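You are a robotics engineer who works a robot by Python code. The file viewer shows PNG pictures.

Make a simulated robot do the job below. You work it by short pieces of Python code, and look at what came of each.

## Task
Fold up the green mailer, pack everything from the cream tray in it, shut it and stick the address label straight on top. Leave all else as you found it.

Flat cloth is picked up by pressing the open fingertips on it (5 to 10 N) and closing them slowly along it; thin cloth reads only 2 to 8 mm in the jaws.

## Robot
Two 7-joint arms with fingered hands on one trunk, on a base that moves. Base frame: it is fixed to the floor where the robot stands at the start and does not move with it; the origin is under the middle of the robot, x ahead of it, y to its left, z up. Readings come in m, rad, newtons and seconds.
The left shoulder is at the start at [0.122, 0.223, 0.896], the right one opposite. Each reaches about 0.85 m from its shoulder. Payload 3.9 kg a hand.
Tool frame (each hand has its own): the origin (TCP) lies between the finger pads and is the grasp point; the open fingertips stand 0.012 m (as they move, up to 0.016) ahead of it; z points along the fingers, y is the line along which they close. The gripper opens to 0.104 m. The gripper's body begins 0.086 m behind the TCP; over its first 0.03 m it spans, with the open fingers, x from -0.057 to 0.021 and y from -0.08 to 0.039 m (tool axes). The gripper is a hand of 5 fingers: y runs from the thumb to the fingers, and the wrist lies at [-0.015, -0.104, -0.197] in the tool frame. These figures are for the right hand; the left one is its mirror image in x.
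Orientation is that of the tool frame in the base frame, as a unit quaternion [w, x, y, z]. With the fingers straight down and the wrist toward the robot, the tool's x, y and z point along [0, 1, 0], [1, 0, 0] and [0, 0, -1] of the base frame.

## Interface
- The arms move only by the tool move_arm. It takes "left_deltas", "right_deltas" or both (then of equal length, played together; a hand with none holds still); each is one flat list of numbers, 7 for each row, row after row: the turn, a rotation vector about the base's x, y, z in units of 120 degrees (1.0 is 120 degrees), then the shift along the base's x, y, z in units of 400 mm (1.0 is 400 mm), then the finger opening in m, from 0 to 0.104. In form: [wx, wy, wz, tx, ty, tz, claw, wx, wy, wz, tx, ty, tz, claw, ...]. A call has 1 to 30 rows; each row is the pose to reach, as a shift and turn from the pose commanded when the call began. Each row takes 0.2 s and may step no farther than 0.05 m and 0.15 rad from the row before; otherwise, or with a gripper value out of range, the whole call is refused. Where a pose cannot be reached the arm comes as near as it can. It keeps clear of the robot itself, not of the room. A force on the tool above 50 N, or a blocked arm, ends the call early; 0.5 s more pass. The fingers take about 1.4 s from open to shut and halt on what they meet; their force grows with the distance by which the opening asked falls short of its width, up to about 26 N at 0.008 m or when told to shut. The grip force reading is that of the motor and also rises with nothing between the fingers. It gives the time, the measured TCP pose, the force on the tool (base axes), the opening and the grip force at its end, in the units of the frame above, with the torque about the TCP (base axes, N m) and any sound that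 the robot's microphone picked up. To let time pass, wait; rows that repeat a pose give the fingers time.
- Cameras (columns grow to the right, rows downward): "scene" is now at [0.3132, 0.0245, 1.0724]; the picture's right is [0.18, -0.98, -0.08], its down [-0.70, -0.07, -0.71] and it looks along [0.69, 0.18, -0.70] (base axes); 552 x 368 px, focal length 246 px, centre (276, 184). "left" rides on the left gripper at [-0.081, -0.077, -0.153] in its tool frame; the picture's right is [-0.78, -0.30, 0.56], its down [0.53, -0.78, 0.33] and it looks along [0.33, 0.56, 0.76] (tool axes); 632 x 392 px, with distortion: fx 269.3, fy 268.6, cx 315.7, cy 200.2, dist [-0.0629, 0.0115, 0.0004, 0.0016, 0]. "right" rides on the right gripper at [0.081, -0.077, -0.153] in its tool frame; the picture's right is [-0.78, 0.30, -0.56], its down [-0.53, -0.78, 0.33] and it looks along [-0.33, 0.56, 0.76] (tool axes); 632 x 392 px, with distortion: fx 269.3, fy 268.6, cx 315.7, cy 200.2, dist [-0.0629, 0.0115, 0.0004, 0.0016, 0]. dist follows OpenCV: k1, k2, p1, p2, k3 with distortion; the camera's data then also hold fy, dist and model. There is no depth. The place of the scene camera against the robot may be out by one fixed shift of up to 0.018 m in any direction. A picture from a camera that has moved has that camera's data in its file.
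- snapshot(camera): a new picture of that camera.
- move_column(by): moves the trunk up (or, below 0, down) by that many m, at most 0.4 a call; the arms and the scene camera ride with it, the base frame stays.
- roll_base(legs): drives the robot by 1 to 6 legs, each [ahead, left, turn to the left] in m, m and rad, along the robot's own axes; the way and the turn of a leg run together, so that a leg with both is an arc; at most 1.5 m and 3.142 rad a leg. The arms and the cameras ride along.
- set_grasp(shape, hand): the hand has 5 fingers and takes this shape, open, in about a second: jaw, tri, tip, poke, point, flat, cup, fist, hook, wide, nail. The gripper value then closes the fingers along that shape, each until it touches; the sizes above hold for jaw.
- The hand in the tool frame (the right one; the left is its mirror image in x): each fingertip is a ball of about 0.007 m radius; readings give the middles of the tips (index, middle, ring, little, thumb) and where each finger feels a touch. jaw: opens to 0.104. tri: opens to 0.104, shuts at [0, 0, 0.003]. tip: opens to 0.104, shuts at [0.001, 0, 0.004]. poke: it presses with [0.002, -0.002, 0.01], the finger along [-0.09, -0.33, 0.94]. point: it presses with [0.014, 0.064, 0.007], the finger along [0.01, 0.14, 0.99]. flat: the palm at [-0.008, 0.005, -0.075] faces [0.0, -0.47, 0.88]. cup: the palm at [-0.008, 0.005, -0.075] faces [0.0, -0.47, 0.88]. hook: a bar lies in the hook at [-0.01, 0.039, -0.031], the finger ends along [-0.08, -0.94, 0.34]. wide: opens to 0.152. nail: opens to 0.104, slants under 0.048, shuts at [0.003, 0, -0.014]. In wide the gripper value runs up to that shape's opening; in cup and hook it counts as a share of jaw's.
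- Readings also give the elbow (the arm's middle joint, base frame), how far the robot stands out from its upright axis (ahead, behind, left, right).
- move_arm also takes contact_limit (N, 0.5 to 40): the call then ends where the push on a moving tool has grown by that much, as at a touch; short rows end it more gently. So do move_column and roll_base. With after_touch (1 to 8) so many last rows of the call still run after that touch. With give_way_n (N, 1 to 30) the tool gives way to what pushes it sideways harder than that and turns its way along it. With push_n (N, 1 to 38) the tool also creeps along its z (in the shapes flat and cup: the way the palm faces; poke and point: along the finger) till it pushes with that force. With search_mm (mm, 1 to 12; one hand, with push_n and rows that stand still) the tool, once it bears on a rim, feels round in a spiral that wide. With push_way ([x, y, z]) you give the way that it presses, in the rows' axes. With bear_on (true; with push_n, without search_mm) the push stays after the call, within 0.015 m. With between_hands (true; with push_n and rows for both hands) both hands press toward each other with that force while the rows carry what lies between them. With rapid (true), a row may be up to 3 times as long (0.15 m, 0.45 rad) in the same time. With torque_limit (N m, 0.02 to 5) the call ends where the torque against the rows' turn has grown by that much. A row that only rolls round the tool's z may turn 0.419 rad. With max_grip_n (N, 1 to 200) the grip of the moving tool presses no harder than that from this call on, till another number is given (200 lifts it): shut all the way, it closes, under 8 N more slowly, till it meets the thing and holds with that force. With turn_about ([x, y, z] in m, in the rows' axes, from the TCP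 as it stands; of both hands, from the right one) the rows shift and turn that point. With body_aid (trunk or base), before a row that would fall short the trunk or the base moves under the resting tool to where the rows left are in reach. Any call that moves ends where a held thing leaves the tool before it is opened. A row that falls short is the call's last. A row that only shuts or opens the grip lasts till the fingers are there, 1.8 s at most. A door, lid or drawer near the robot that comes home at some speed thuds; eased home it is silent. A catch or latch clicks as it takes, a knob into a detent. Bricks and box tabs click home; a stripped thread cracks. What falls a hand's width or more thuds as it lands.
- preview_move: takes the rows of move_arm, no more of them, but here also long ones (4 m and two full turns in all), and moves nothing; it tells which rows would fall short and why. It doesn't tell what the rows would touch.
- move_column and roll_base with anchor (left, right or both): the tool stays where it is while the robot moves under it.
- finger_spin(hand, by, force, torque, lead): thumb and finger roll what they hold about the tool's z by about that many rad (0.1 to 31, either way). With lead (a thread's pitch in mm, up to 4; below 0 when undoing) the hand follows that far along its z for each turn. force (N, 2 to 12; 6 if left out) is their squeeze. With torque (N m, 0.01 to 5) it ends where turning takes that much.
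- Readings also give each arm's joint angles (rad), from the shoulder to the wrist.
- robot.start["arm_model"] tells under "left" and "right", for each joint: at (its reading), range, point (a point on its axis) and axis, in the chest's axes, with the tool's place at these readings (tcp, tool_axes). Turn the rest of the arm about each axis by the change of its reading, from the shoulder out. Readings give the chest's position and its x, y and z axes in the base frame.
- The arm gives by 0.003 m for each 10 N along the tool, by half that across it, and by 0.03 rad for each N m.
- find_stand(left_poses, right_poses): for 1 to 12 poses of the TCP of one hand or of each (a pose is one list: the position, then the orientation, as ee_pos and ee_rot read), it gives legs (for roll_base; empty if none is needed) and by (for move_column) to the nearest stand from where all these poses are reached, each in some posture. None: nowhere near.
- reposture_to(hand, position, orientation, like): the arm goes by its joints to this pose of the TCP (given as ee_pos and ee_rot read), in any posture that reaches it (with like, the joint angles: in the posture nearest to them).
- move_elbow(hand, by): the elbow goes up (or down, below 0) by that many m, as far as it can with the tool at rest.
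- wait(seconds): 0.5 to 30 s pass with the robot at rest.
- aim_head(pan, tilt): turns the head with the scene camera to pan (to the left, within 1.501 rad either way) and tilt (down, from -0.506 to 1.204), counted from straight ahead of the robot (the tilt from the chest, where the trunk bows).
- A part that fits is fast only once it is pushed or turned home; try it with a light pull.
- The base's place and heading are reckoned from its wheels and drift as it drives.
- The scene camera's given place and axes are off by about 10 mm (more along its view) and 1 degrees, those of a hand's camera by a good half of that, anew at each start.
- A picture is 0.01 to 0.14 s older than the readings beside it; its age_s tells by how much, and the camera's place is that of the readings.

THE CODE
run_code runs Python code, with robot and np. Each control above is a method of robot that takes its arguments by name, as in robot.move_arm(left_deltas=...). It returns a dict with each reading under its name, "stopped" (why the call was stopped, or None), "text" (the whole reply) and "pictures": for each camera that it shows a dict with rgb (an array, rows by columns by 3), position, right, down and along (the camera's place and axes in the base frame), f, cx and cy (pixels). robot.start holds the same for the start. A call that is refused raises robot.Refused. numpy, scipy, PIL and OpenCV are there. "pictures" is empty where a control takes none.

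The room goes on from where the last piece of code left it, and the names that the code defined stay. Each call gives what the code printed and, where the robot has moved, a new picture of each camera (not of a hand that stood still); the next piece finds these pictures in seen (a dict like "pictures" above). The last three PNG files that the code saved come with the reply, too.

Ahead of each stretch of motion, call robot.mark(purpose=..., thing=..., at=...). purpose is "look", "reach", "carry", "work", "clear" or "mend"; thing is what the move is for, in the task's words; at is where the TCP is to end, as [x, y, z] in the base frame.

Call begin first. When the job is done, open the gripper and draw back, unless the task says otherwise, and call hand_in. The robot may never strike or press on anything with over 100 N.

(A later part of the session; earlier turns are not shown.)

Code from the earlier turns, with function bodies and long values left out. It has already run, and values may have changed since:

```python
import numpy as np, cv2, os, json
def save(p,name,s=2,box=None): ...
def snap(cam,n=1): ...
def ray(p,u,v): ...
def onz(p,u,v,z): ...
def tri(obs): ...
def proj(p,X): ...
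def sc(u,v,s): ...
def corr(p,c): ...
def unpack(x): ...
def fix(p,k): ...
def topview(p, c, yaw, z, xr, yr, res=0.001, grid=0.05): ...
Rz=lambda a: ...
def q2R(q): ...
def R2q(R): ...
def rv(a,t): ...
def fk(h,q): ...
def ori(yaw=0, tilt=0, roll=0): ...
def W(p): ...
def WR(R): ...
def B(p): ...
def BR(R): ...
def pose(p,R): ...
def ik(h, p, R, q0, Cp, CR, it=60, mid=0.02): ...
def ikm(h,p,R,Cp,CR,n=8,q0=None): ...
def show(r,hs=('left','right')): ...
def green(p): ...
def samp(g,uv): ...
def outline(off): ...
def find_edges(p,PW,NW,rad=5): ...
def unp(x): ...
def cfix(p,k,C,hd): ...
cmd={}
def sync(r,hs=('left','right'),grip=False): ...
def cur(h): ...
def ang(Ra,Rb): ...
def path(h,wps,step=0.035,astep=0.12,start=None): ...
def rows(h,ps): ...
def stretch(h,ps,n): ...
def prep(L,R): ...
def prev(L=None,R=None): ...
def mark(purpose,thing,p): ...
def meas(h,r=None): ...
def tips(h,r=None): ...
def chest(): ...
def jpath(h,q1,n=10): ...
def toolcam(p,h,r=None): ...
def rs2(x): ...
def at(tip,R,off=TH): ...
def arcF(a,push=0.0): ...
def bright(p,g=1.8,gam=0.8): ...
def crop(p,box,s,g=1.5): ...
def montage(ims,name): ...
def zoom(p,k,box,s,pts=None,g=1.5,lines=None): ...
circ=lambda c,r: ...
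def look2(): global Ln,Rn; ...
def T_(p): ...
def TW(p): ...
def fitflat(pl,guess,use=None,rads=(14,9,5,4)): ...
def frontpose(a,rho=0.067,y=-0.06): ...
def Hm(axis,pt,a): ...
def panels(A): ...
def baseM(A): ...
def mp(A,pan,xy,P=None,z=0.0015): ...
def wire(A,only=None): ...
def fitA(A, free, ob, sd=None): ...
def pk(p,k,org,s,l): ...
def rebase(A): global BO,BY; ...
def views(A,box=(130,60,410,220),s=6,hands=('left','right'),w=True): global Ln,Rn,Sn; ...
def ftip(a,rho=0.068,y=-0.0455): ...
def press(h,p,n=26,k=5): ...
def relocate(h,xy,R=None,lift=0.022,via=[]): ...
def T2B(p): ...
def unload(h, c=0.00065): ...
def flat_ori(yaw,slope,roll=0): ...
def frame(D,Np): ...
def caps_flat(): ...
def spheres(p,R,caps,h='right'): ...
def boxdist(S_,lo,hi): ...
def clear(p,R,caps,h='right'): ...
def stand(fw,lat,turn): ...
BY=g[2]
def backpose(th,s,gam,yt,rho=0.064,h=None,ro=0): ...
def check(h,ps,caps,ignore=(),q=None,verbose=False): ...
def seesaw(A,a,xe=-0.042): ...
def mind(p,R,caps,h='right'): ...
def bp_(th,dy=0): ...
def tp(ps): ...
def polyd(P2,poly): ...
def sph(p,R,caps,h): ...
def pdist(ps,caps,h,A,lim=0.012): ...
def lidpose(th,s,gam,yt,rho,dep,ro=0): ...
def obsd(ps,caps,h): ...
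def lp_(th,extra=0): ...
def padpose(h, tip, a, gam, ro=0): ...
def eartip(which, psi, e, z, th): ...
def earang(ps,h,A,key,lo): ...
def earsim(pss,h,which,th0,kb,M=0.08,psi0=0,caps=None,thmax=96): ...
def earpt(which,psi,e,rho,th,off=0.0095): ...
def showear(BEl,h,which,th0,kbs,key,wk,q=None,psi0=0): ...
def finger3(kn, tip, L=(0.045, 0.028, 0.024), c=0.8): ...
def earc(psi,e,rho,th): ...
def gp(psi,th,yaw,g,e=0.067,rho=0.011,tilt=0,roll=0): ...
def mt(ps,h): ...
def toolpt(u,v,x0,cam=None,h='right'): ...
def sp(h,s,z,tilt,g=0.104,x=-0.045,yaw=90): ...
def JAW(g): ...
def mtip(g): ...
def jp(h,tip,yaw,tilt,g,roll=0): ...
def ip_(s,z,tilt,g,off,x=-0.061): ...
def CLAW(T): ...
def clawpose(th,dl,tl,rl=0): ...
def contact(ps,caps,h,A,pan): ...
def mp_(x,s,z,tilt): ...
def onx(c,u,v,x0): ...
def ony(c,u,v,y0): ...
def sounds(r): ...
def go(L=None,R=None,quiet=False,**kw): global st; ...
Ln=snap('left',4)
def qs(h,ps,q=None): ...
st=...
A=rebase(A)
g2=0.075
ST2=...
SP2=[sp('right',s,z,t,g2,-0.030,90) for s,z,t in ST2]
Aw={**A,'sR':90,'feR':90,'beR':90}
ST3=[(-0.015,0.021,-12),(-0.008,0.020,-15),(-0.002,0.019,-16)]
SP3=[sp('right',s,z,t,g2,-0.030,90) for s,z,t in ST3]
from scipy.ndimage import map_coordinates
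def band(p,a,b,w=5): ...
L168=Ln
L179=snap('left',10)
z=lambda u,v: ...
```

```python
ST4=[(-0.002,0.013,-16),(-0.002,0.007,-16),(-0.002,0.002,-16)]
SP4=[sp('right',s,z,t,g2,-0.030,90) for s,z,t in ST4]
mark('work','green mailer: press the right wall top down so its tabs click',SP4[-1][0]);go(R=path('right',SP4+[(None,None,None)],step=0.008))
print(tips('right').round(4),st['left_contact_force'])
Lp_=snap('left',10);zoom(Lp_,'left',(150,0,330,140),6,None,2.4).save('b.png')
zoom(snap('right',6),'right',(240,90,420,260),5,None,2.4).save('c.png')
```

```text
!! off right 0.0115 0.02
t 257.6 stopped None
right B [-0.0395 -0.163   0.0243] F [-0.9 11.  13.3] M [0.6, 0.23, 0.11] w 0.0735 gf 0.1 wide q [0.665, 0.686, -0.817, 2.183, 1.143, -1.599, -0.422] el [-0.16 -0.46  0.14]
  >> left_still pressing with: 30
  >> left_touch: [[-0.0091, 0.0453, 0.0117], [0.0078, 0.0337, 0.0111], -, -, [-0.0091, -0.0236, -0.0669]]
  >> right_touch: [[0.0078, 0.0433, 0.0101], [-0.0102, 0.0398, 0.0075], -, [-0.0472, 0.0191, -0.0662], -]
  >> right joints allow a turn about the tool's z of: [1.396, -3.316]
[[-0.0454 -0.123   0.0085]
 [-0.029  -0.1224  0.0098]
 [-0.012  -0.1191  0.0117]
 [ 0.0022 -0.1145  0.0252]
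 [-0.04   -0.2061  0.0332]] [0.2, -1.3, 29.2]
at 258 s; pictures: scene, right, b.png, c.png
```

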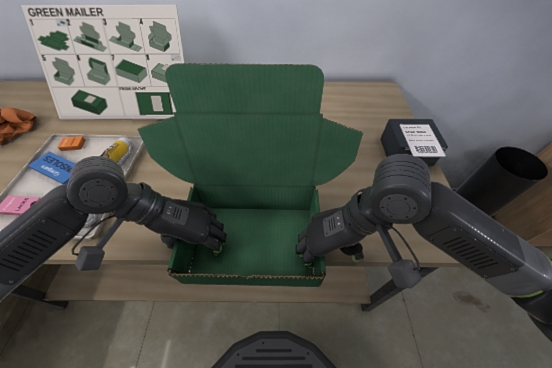

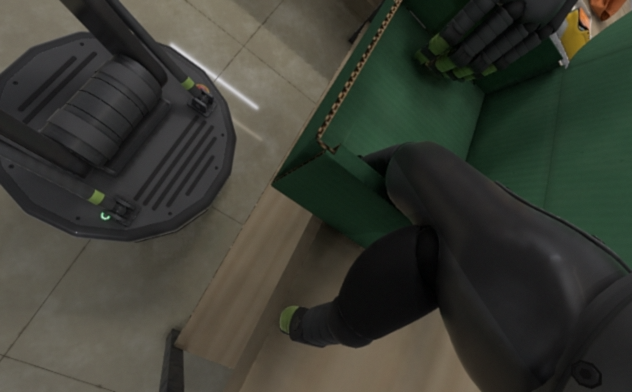

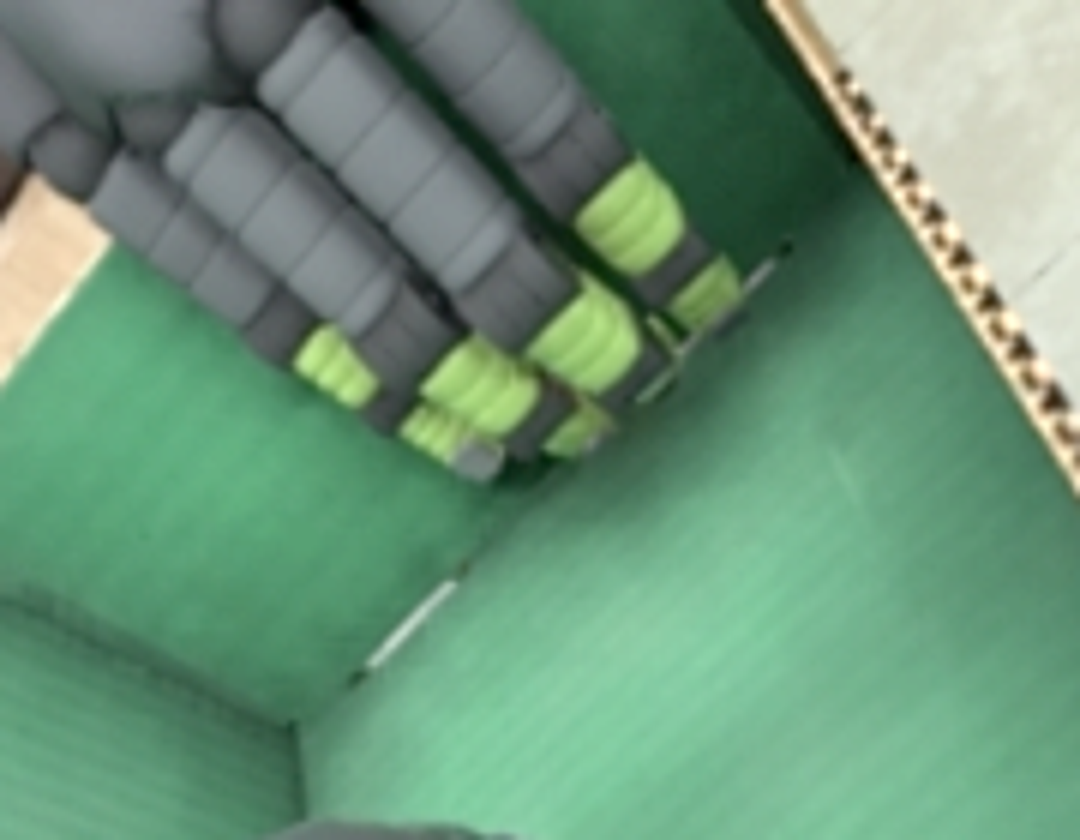

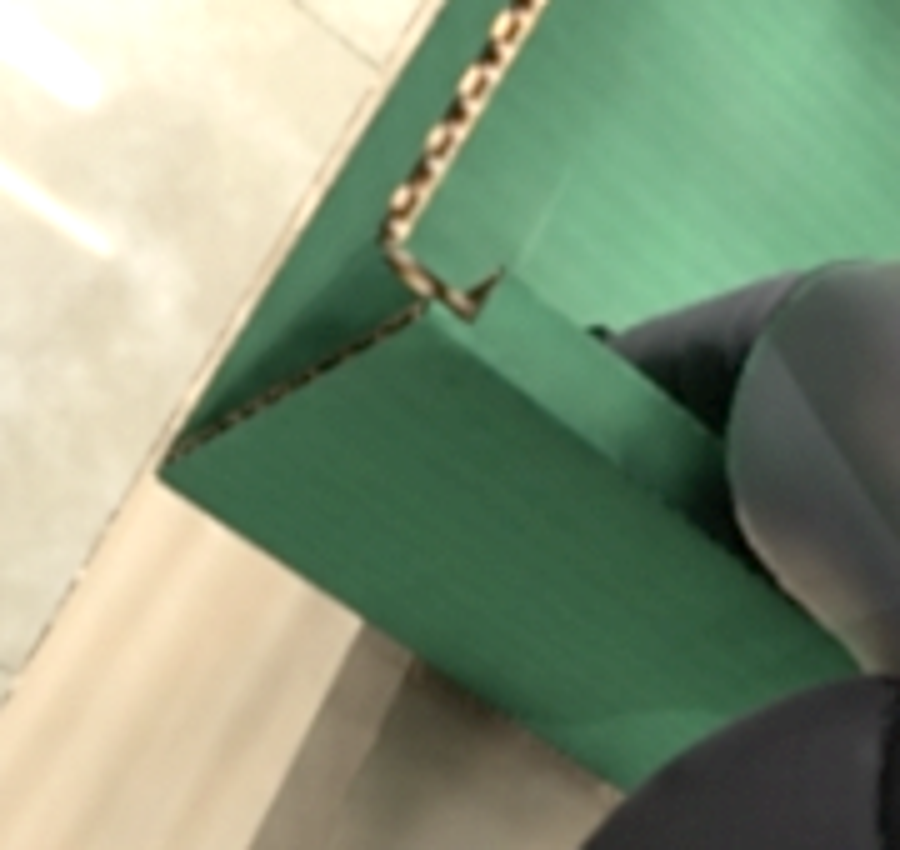

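```python
band(Lp_,z(368,666),z(455,582));band(Lp_,z(490,535),z(520,505))
Rp=ori(90,4,10);pp=np.array([-0.033,-0.134,0.027])
ps=path('right',[([-0.039,-0.160,0.032],ori(90,-13,2),g2,0.02),(pp,Rp,g2,0.02)])
for q_ in ps: print(q_[0].round(3),pdist(q_,JAW(g2),'right',{**Aw,'iR':180,'y':-0.003}))
mark('reach','green mailer: right wall, to squeeze it and press its top',pp);go(R=ps)
print(tips('right').round(4))
Lq_=snap('left',10);zoom(Lq_,'left',(150,0,330,140),6,None,2.4).save('b.png')
zoom(snap('right',6),'right',(240,90,420,260),5,None,2.4).save('c.png')
```

```text
R [4, 5, 5, 5, 5, 5, 6, 13, 26, 43, 49, 41, 27, 17, 13, 11, 11, 12, 12, 13, 13]
G [24, 24, 24, 23, 23, 22, 23, 30, 47, 68, 76, 68, 51, 40, 36, 36, 38, 40, 42, 44, 46]
 white/flapG 3.75
R [2, 1, 2, 2, 2, 3, 3, 3, 3, 3, 3, 3, 4, 4, 5, 5, 6, 7, 7, 8, 8]
G [10, 10, 11, 12, 13, 14, 15, 15, 14, 14, 14, 14, 15, 16, 18, 20, 22, 23, 25, 27, 29]
 white/flapG 1.5
[-0.039 -0.16   0.032] {'base': (9.2, 5.9, '+'), 'feR': (4.7, 0.1, '+'), 'beR': (10.6, 9.3, '+'), 'sR': (5.9, 9.0, '+'), 'iR': (0.4, 6.1, '-')}
[-0.037 -0.151  0.03 ] {'base': (11.3, 5.9, '+'), 'feR': (8.0, 0.1, '+'), 'beR': (10.8, 9.1, '+'), 'sR': (6.9, 9.0, '+'), 'iR': (1.9, 9.0, '-')}
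[-0.035 -0.143  0.029] {'feR': (11.1, 0.1, '+'), 'beR': (9.4, 9.0, '+'), 'sR': (7.6, 9.0, '+'), 'iR': (1.9, 9.0, '-')}
[-0.033 -0.134  0.027] {'beR': (8.1, 9.0, '+'), 'sR': (8.5, 9.0, '+'), 'iR': (2.0, 9.0, '-')}
!! off right 0.0057 0.007
t 259.5 stopped None
right B [-0.0346 -0.1287  0.0258] F [-0.2 -0.2 -0.3] M [0.0, 0.05, -0.03] w 0.074 gf 0.0 wide q [0.562, 0.663, -0.674, 2.025, 1.422, -1.422, -0.574] el [-0.18 -0.46  0.12]
  >> left_still pressing with: 30
  >> left_touch: [[-0.0084, 0.0436, 0.0114], [0.0074, 0.033, 0.0111], -, -, [-0.009, -0.023, -0.0675]]
  >> right joints allow a turn about the tool's z of: [1.745, -2.967]
[[-0.0404 -0.0847  0.0258]
 [-0.0242 -0.0848  0.0223]
 [-0.007  -0.0831  0.0231]
 [ 0.011  -0.0839  0.035 ]
 [-0.0362 -0.1723  0.0205]]
at 260 s; pictures: scene, right, b.png, c.png
```

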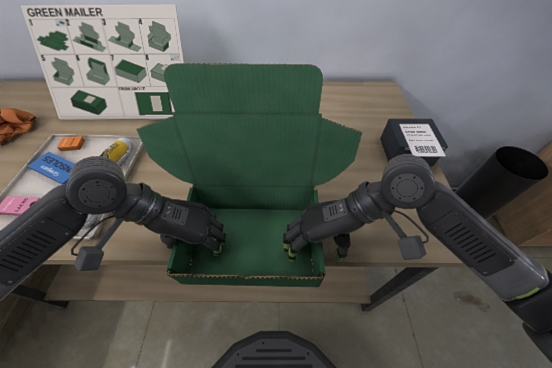

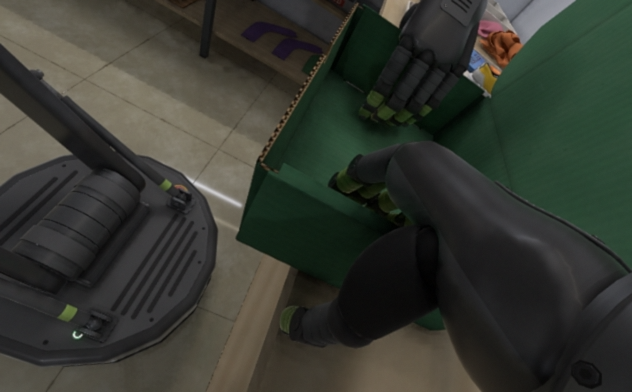

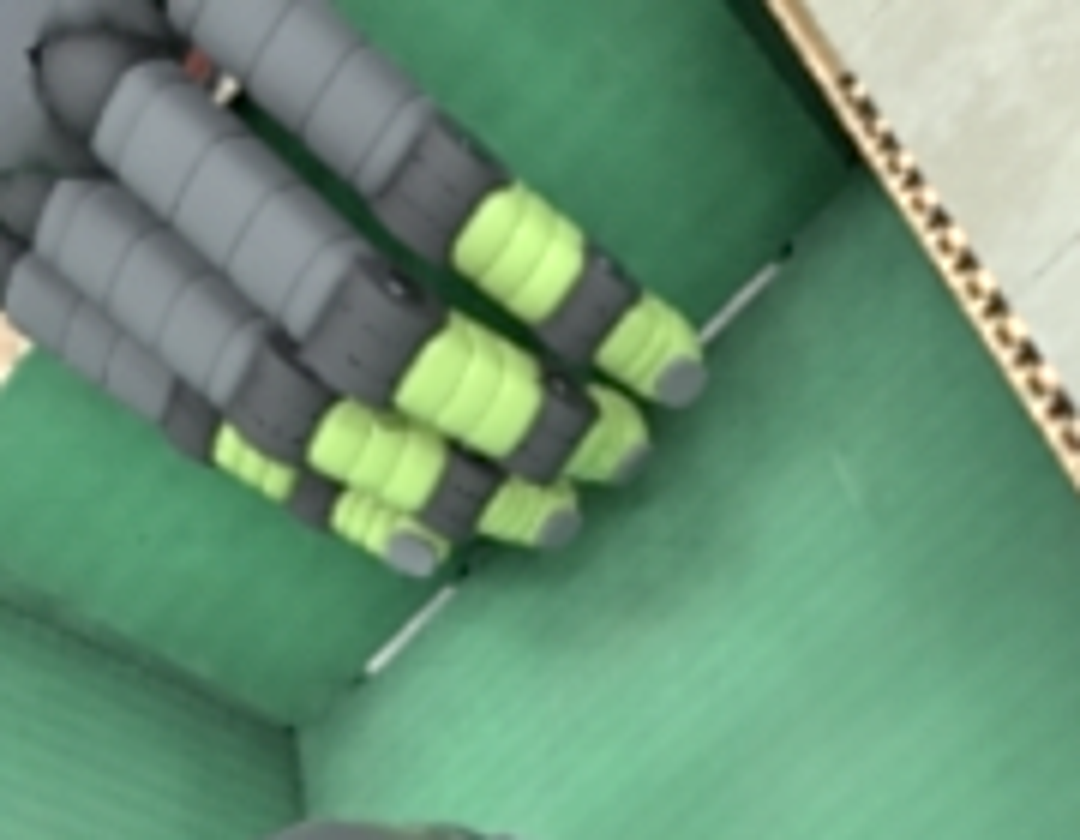

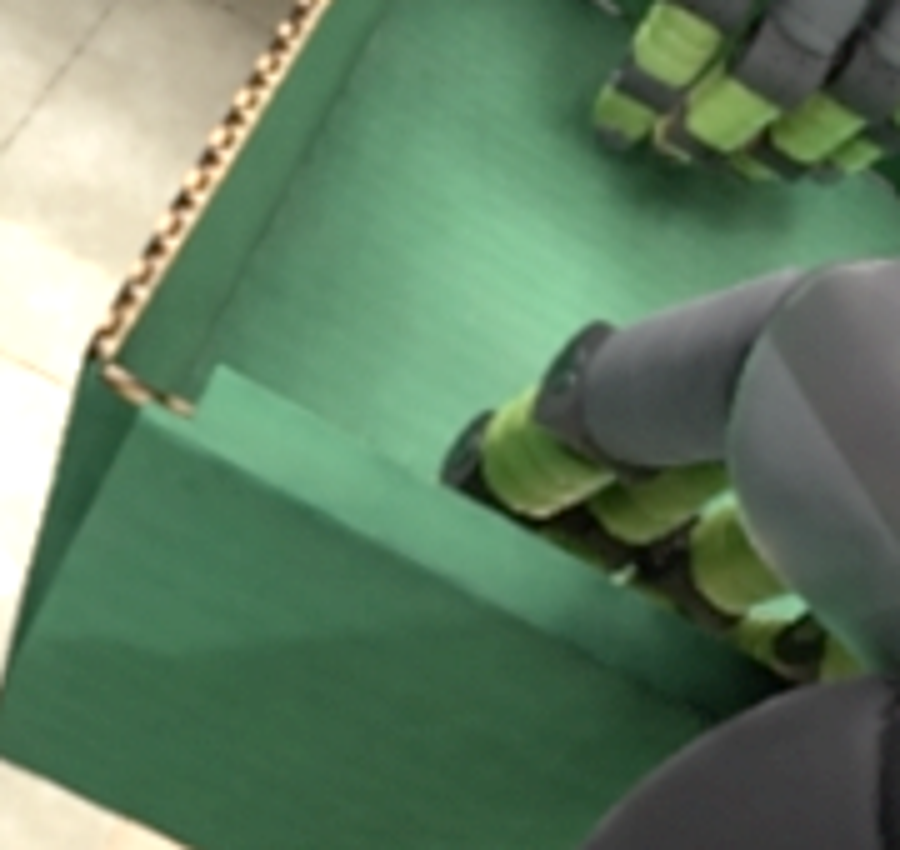

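```python
sync(st,['right'])
pp=np.array([-0.033,-0.1335,0.025]);Rp=ori(90,4,10)
mark('work','green mailer: squeeze the right wall and press its top down',pp-[0,0,0.008])
go(R=[(pp,Rp,g2),(pp,Rp,0.0)],max_grip_n=200)
print(tips('right').round(4))
Lr_=snap('left',6);zoom(Lr_,'left',(150,0,330,140),6,None,2.4).save('a.png')
if not st['stopped']:
    go(R=path('right',[(pp-[0,0,0.008],None,None,0.004)]+[(None,None,None)]*6),push_n=38,push_way=[0,0,-1],bear_on=True)
    print(tips('right').round(4))
Ls_=snap('left',10);zoom(Ls_,'left',(150,0,330,140),6,None,2.4).save('b.png')
zoom(snap('right',6),'right',(200,110,380,280),5,None,2.4).save('c.png')
```

```text
t 263.2 stopped None
right B [-0.0323 -0.1341  0.0242] F [1.3 2.8 0.6] M [-0.01, -0.03, 0.1] w 0.006 gf 26.0 wide q [0.555, 0.674, -0.667, 2.021, 1.426, -1.417, -0.585] el [-0.18 -0.46  0.12]
  >> left_still pressing with: 30
  >> left_touch: [[-0.0101, 0.0453, 0.0113], [0.0079, 0.0339, 0.0105], -, -, [-0.0083, -0.023, -0.0666]]
  >> right_touch: [[0.0106, 0.0061, 0.0026], [-0.0111, 0.006, 0.0029], [-0.027, 0.0059, -0.0002], [-0.0416, 0.007, -0.013], [0.0011, -0.0035, 0.002]]
  >> right joints allow a turn about the tool's z of: [1.745, -2.967]
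[[-0.0423 -0.1239  0.0224]
 [-0.0225 -0.1232  0.0196]
 [-0.0058 -0.1233  0.0199]
 [ 0.0111 -0.1232  0.0293]
 [-0.0337 -0.1424  0.0213]]
t 265.1 stopped None
right B [-0.0312 -0.1336  0.0176] F [-2.9 -5.5 35.2] M [0.03, -0.15, 0.32] w 0.0074 gf 25.5 wide q [0.541, 0.67, -0.67, 2.0, 1.424, -1.396, -0.627] el [-0.19 -0.46  0.12]
  >> left_mean force: [0.69, 0.24, 29.84]
  >> left_still pressing with: 30
  >> left_touch: [[-0.0095, 0.0444, 0.0106], [0.0087, 0.0328, 0.0108], -, -, [-0.009, -0.0223, -0.0671]]
  >> right_mean force: [-0.46, -6.0, 34.44]
  >> right_still pressing with: 38
  >> right_touch: [[0.0069, 0.0057, 0.003], [-0.0111, 0.0061, 0.0021], [-0.0266, 0.0065, -0.0002], [-0.041, 0.0076, -0.0132], [0.002, -0.0033, 0.0023]]
  >> right joints allow a turn about the tool's z of: [1.745, -2.967]
[[-0.0379 -0.1239  0.0147]
 [-0.0215 -0.1226  0.0133]
 [-0.0048 -0.1226  0.0138]
 [ 0.012  -0.1225  0.0234]
 [-0.0342 -0.1407  0.0152]]
at 265 s; pictures: scene, right, a.png, b.png, c.png
```

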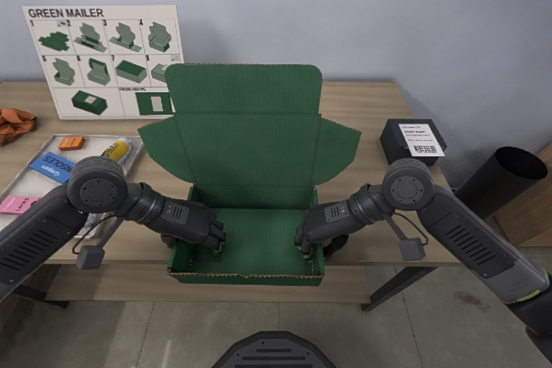

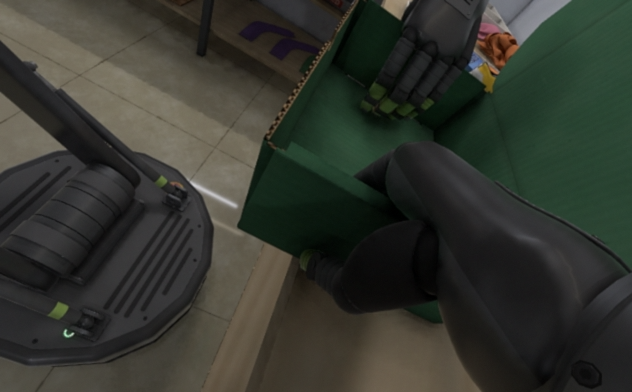

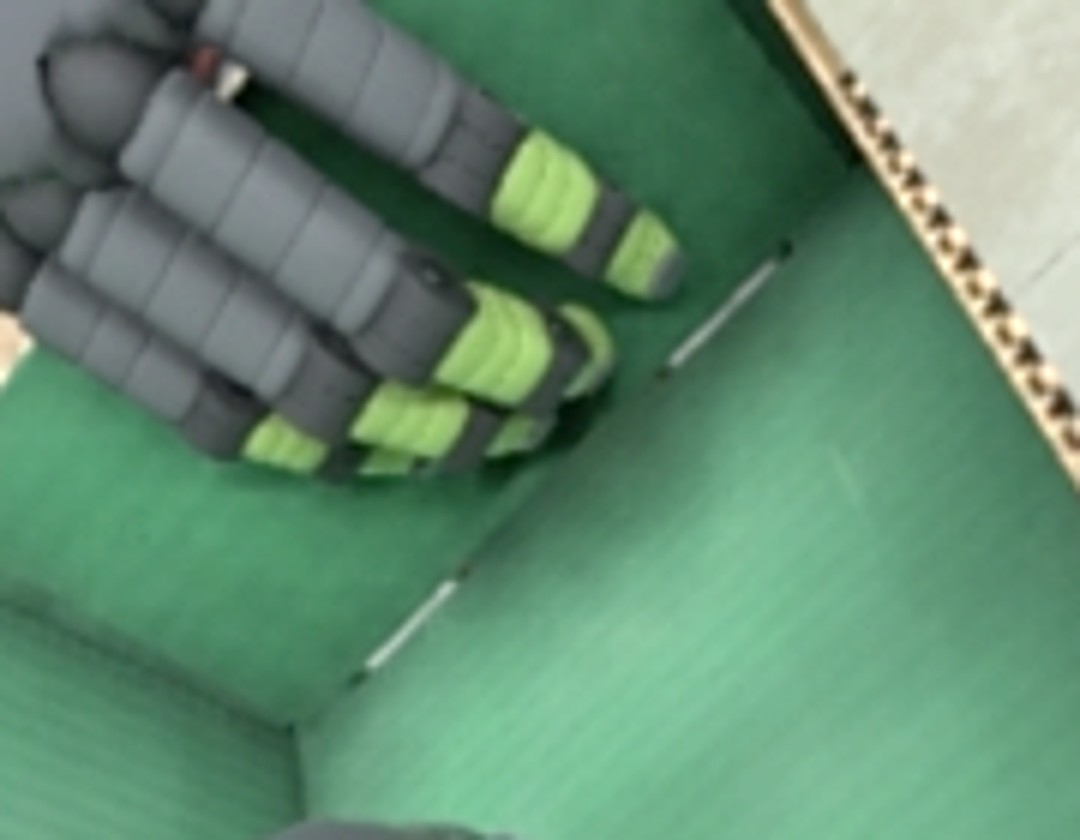

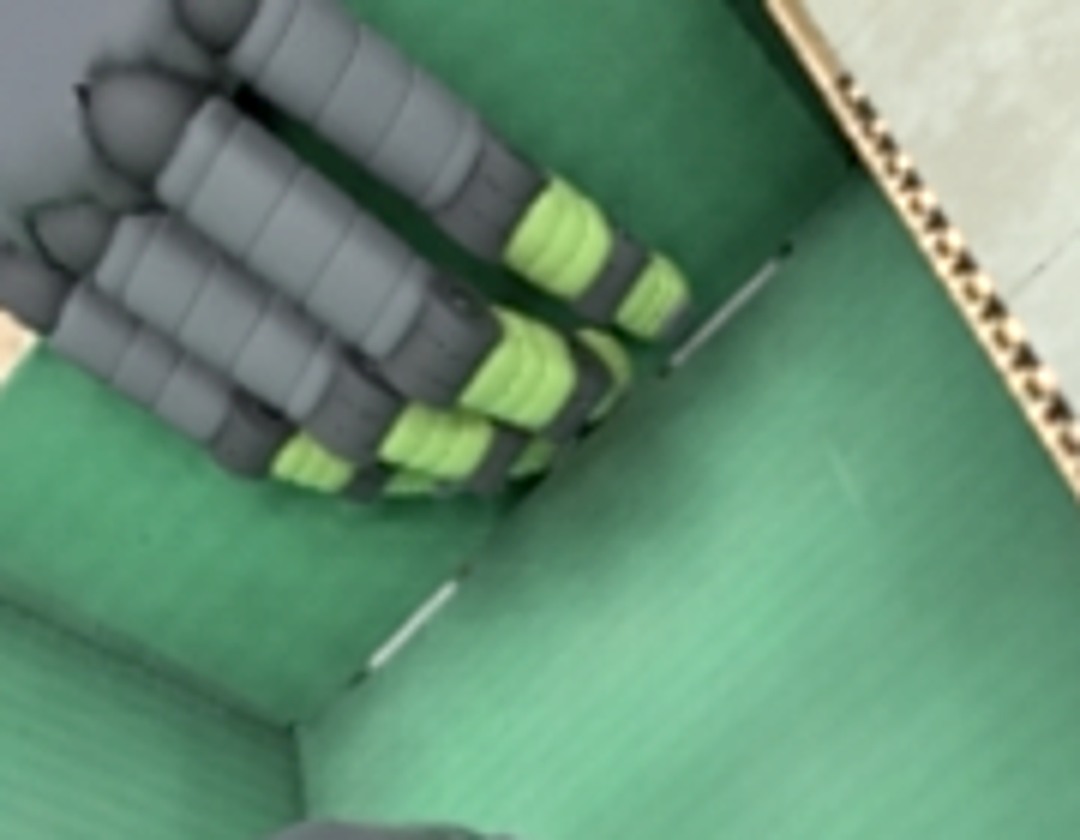

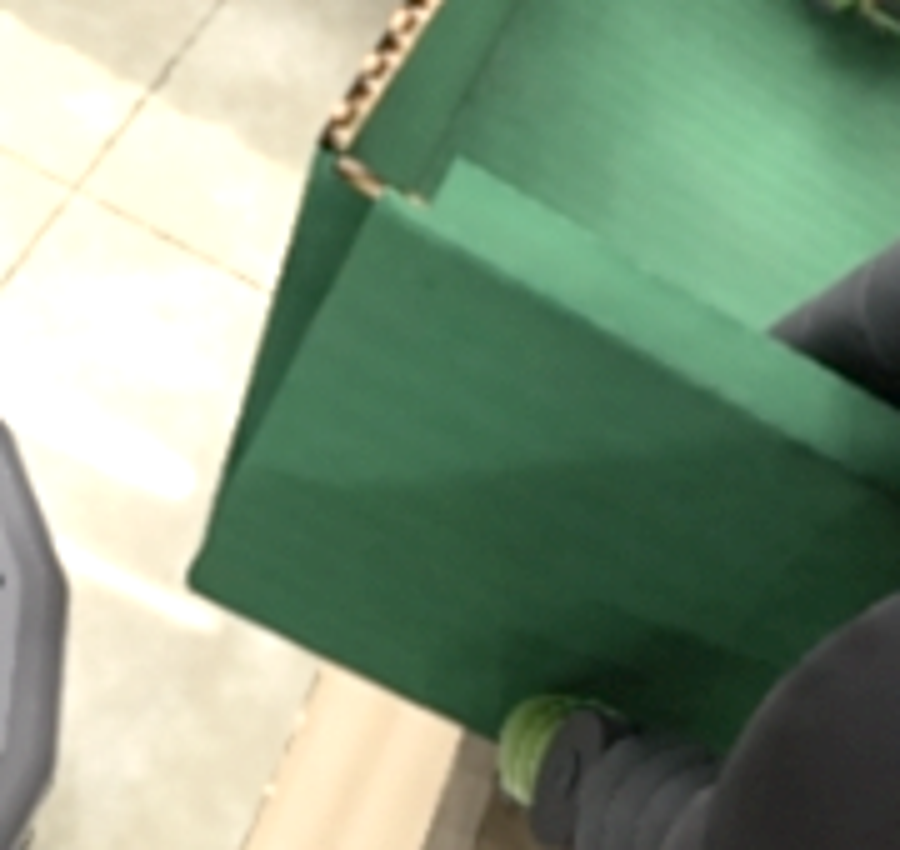

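```python
p,R,g=cur('right')
go(R=[(p,R,0.0)]*6,push_n=38,push_way=[0,0,-1],bear_on=True,max_grip_n=9)
print(tips('right').round(4));print(st['text'])
Lt_=snap('left',10);zoom(Lt_,'left',(150,0,330,140),6,None,2.4).save('b.png')
band(Lt_,z(370,668),z(455,584))
zoom(snap('right',6),'right',(200,110,380,280),5,None,2.4).save('c.png')
```

```text
SOUND ['heard: click, click']
t 266.6 stopped None
right B [-0.0306 -0.1323  0.0116] F [-2.7 -2.8 36.5] M [0.33, -1.05, 0.21] w 0.0075 gf 8.9 wide q [0.525, 0.674, -0.674, 2.011, 1.391, -1.368, -0.641] el [-0.19 -0.46  0.12]
  >> left_mean force: [0.72, -0.79, 29.23]
  >> left_still pressing with: 30
  >> left_touch: [[-0.0087, 0.0452, 0.011], [0.0089, 0.0329, 0.0106], -, -, [-0.0092, -0.0223, -0.0667]]
  >> right_mean force: [-1.81, -4.47, 34.04]
  >> right_still pressing with: 38
  >> right_touch: [[0.0064, 0.0036, 0.0033], [-0.0143, 0.0059, 0.0069], -, [-0.0433, 0.0049, -0.0132], [0.0017, -0.0047, 0.0028]]
  >> right joints allow a turn about the tool's z of: [1.745, -2.967]
  >> heard: click, click
[[-0.0376 -0.1229  0.0087]
 [-0.0198 -0.1219  0.0092]
 [-0.004  -0.1212  0.0088]
 [ 0.0153 -0.1222  0.0186]
 [-0.033  -0.1418  0.0077]]
time: 266.6
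left_ee_pos: [0.3555, 0.2654, 0.7964]
left_ee_rot: [-0.029, 0.983, 0.184, -0.001]
left_contact_force: [2.0, -1.0, 29.0]
left_mean force: [0.72, -0.79, 29.23]
left_still pressing with: 30
left_moment: [-1.24, -0.28, 0.02]
left_grip_width: 0.0589
left_grasp_force: 0.6
left_shape: wide
left_fingertips: [[-0.0049, 0.0425, 0.0034], [0.0114, 0.0332, 0.0029], [0.0265, 0.0312, 0.0006], [0.0415, 0.0342, -0.0117], [0.0002, -0.0382, 0.0035]]
left_touch: [[-0.0087, 0.0452, 0.011], [0.0089, 0.0329, 0.0106], -, -, [-0.0092, -0.0223, -0.0667]]
left_joint angles: [0.538, 0.81, -0.644, 2.058, 1.354, -1.401, -0.752]
left_elbow: [0.0628, 0.466, 0.9288]
right_ee_pos: [0.4329, 0.0321, 0.7938]
right_ee_rot: [-0.07, -0.181, 0.98, 0.029]
right_contact_force: [-1.5, -3.6, 36.5]
right_mean force: [-1.81, -4.47, 34.04]
right_still pressing with: 38
right_moment: [0.33, -1.05, 0.21]
right_grip_width: 0.0075
right_grasp_force: 8.9
right_shape: wide
right_fingertips: [[0.0065, 0.0091, 0.0045], [-0.0111, 0.0102, 0.0018], [-0.0268, 0.0109, 0.0003], [-0.0447, 0.0109, -0.0119], [0.0019, -0.0098, 0.0034]]
right_touch: [[0.0064, 0.0036, 0.0033], [-0.0143, 0.0059, 0.0069], -, [-0.0433, 0.0049, -0.0132], [0.0017, -0.0047, 0.0028]]
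right_joint angles: [0.525, 0.674, -0.674, 2.011, 1.391, -1.368, -0.641]
right_elbow: [0.4044, -0.3307, 0.901]
right joints allow a turn about the tool's z of: [1.745, -2.967]
trunk travel left (down, up): [-0.25, 0.141]
robot x, y, heading: [0.096, -0.0078, 0.39]
stands out: [0.42, 0.397, 0.531, 0.496]
chest position: [0.0824, -0.0143, 1.1338]
chest axes: [[0.9231, 0.3783, -0.0687], [-0.3792, 0.9253, 0.0003], [0.0636, 0.0258, 0.9976]]
head pan, tilt: [0.0, 0.848]
heard: click, click
R [4, 4, 4, 4, 4, 4, 4, 7, 14, 27, 37, 35, 25, 16, 11, 10, 10, 10, 11, 11, 11]
G [20, 20, 20, 20, 19, 18, 18, 21, 31, 49, 63, 61, 50, 38, 33, 32, 34, 36, 37, 38, 39]
 white/flapG 3.38
at 267 s; pictures: scene, right, b.png, c.png
```

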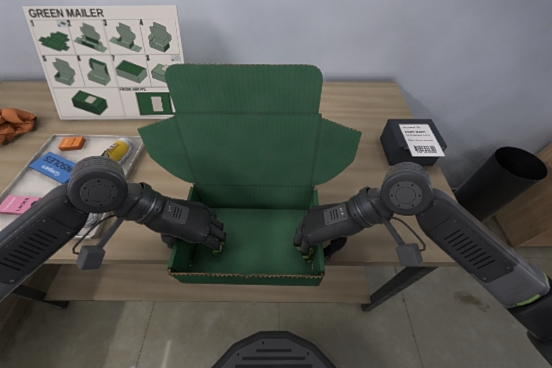

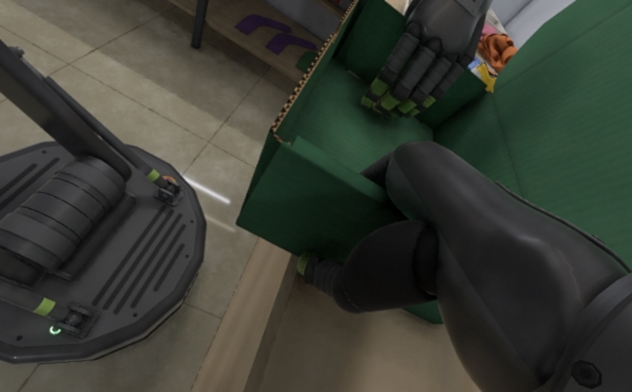

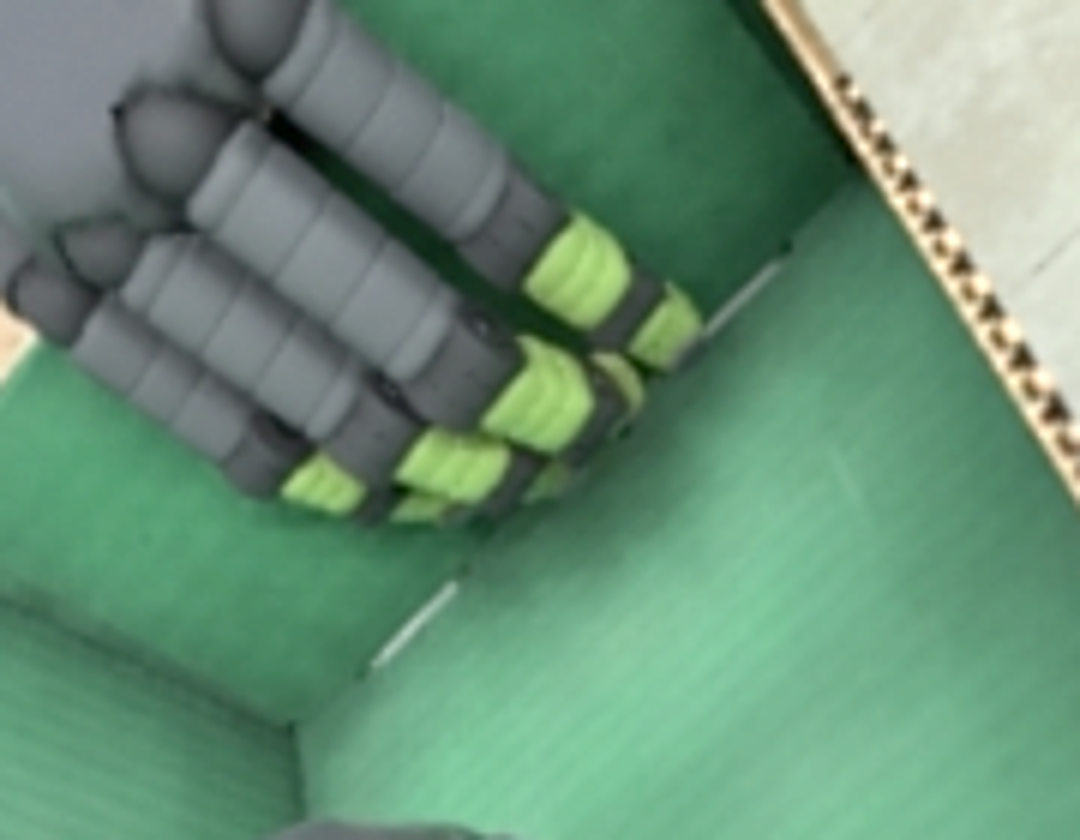

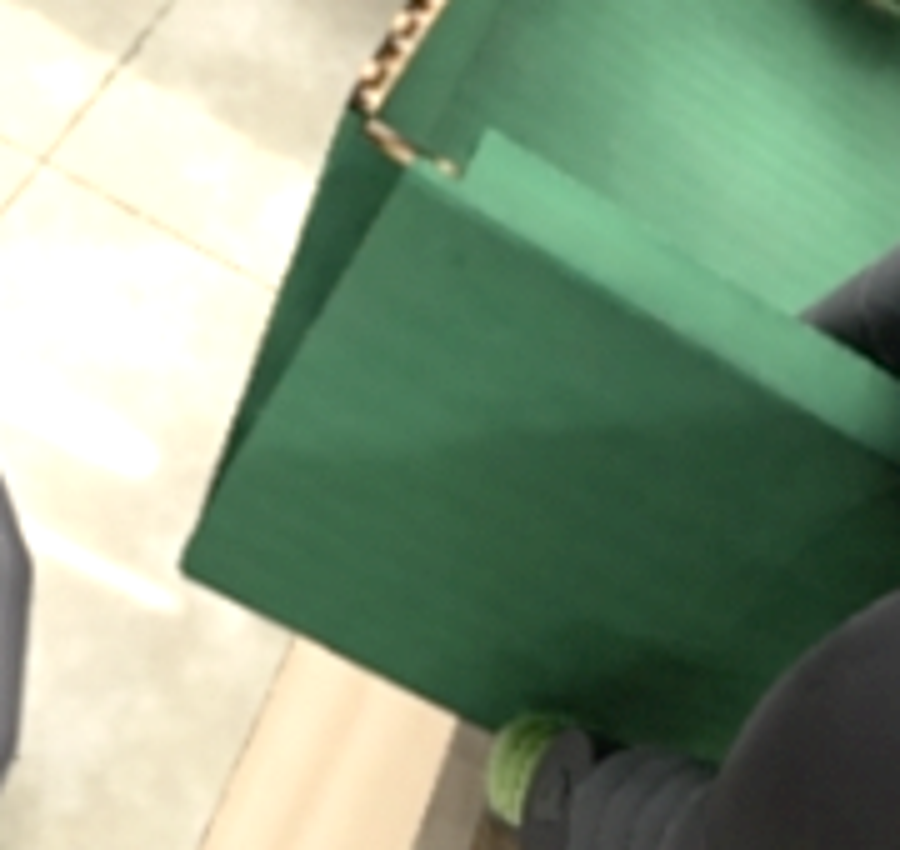

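```python
unload('left');cmd['left'][0]=cmd['left'][0]+np.array([0,0,0.003])
Rl=ori(-90,4,-10);pl=np.array([-0.031,0.1315,0.027])
print(Rl[:,2].round(3),Rp[:,2].round(3))
pm,Rm=meas('left')
ps=path('left',[(pm+[0,0.003,0.010],None,0.06,0.03),(pl,Rl,0.06,0.012)])
for q_ in ps: print(q_[0].round(3),pdist(q_,JAW(0.06),'left',{**Aw,'iR':180,'y':-0.002}))
mark('reach','green mailer: left wall, to squeeze it and press its top',pl);go(L=ps,quiet=True);print(st['stopped'],meas('left')[0],st['left_contact_force'])
if not st['stopped'] and np.linalg.norm(st['left_contact_force'])<3:
    sync(st,['left']);pl[2]=0.024
    mark('work','green mailer: squeeze the left wall and press its top down',pl-[0,0,0.012])
    go(L=[(pl,Rl,0.06),(pl,Rl,0.0)],max_grip_n=9);print(tips('left').round(4))
    if not st['stopped']:
        go(L=path('left',[(pl-[0,0,0.009],None,None,0.005)]+[(None,None,None)]*7),push_n=38,push_way=[0,0,-1],bear_on=True)
        print(tips('left').round(4))
Rn=snap('right',8);zoom(Rn,'right',(300,20,520,170),5,None,2.6).save('b.png')
```

```text
[-0.173 -0.07  -0.982] [-0.173  0.07  -0.982]
[-0.02   0.116  0.024] {'base': (9.5, 2.9, '+')}
[-0.025  0.124  0.026] {'iL': (11.5, 9.0, '-')}
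[-0.031  0.132  0.027] {'beL': (5.7, 9.0, '+'), 'sL': (6.1, 9.0, '+'), 'iL': (-0.1, 9.0, '-')}
stopped in row 3 (left hand): the held thing left the tool; the commanded pose is now the measured one [-0.0221  0.1225  0.0266] [0.3, 0.2, -0.1]
at 268 s; pictures: scene, left, b.png
```

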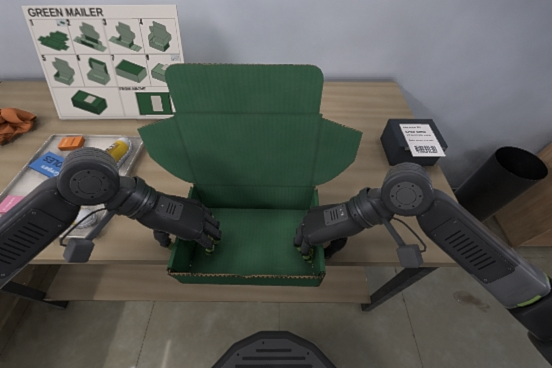

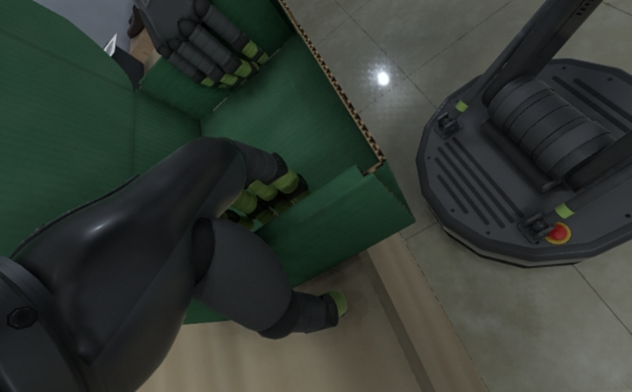

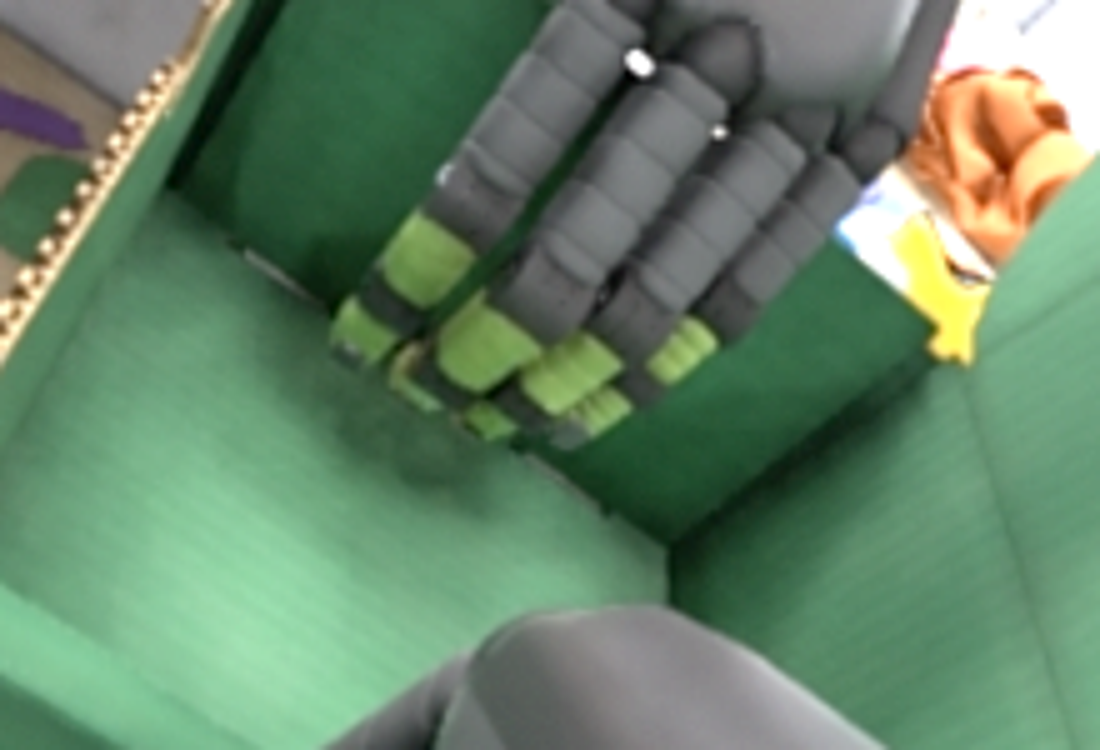

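```python
sync(st,['left']);pl=np.array([-0.031,0.1315,0.0255])
mark('work','green mailer: squeeze the left wall and press its top down',pl-[0,0,0.013])
go(L=path('left',[(pl,Rl,0.06)])+[(pl,Rl,0.0)],max_grip_n=9);print(tips('left').round(4))
if not st['stopped']:
    go(L=path('left',[(pl-[0,0,0.009],None,None,0.005)]+[(None,None,None)]*7),push_n=38,push_way=[0,0,-1],bear_on=True)
    print(tips('left').round(4))
Rn=snap('right',8);zoom(Rn,'right',(300,20,520,170),5,None,2.6).save('b.png')
```

```text
t 271.5 stopped None
left B [-0.0304  0.1314  0.0245] F [-0.4 -1.3  0.2] M [-0.01, -0.01, -0.08] w 0.0092 gf 9.0 wide q [0.517, 0.846, -0.569, 1.95, 1.609, -1.447, -0.822] el [-0.23  0.41  0.15]
  >> left_touch: [[-0.0058, 0.007, 0.0029], [0.0112, 0.0073, 0.0026], [0.0283, 0.0071, 0.0], -, [-0.0002, -0.0023, 0.0027]]
  >> right_still pressing with: 38
  >> right_touch: [[0.0059, 0.004, 0.003], [-0.0146, 0.0057, 0.0073], [-0.0307, 0.008, 0.0065], -, [0.0017, -0.005, 0.0036]]
  >> left joints allow a turn about the tool's z of: [2.793, -1.92]
[[-0.0365  0.1191  0.0225]
 [-0.0203  0.1184  0.0203]
 [-0.0023  0.1183  0.0201]
 [ 0.0135  0.1156  0.0301]
 [-0.0312  0.1392  0.0218]]
SOUND ['heard: click, click']
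t 273.6 stopped None
left B [-0.0264  0.1285  0.0111] F [-3.8  2.5 36.7] M [0.47, -1.1, -0.19] w 0.0104 gf 8.5 wide q [0.485, 0.841, -0.571, 1.937, 1.576, -1.401, -0.883] el [-0.23  0.41  0.15]
  >> left_mean force: [-3.65, 0.86, 32.66]
  >> left_still pressing with: 38
  >> left_touch: [[-0.0063, 0.0049, 0.0027], [0.0153, 0.0089, 0.008], [0.0293, 0.0073, 0.0032], -, [-0.0018, -0.004, 0.0036]]
  >> right_mean force: [-1.63, -1.98, 35.81]
  >> right_still pressing with: 38
  >> right_touch: [[0.0061, 0.004, 0.0033], [-0.0152, 0.0056, 0.0077], [-0.0296, 0.008, 0.0066], -, [0.0021, -0.0052, 0.0025]]
  >> left joints allow a turn about the tool's z of: [2.618, -2.094]
  >> heard: click, click
[[-0.0327  0.1189  0.0092]
 [-0.0149  0.1173  0.009 ]
 [ 0.0007  0.1171  0.0086]
 [ 0.0184  0.1139  0.019 ]
 [-0.0287  0.137   0.0081]]
at 274 s; pictures: scene, left, b.png
```

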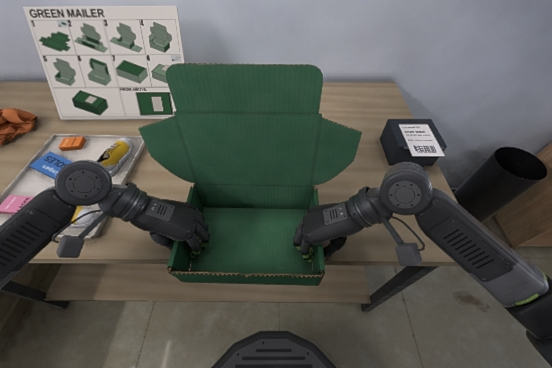

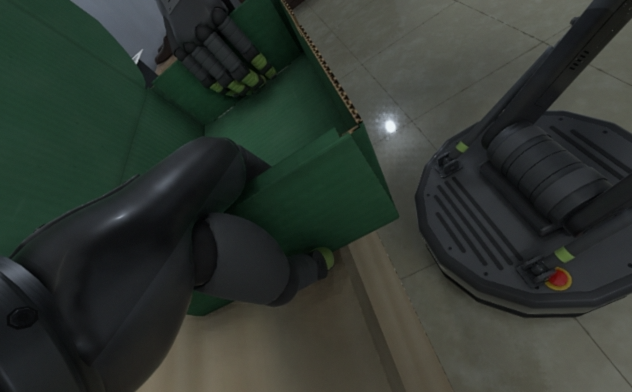

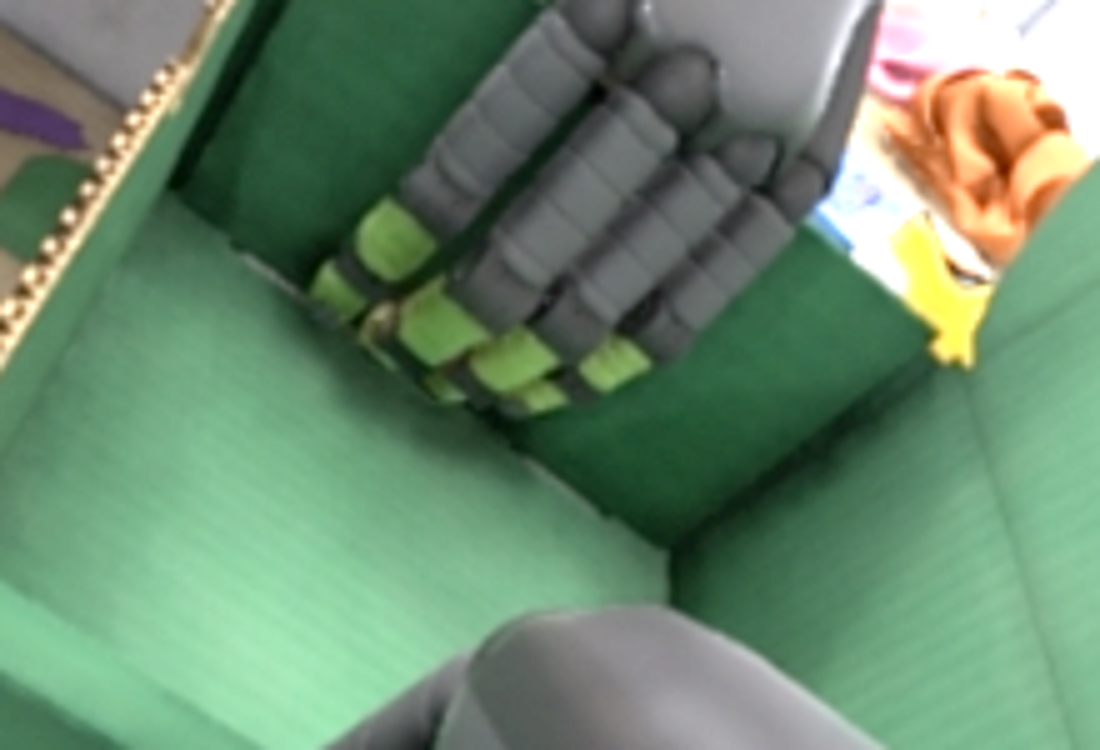

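```python
A.update(sR=90,iR=180,feR=90,beR=90,y=-0.002)
sync(st)
pL,RL,_=cur('left');pR,RR,_=cur('right')
up=np.array([0,0,0.0195])
mark('carry','green mailer: wholly onto the table',pR+[0.088,0,0.002])
go(L=[(pL+up*0.6,RL,0),(pL+up,RL,0)],R=[(pR+up*0.6,RR,0),(pR+up,RR,0)],max_grip_n=14,quiet=True)
print(st['stopped'],[(meas(h)[0].round(4),(np.array(st[h+'_contact_force'])@Rz(BY)).round(1),st[h+'_grip_width'],st[h+'_grasp_force']) for h in('left','right')])
```

```text
!! off left 0.0152 0.038
!! off right 0.0142 0.036
None [(array([-0.0272,  0.1297,  0.0155]), array([-0.9, -1.4,  3.1]), 0.0075, 14.0), (array([-0.0299, -0.1327,  0.0159]), array([1. , 2.2, 2.7]), 0.0074, 14.2)]
at 275 s; pictures: scene, right, left
```

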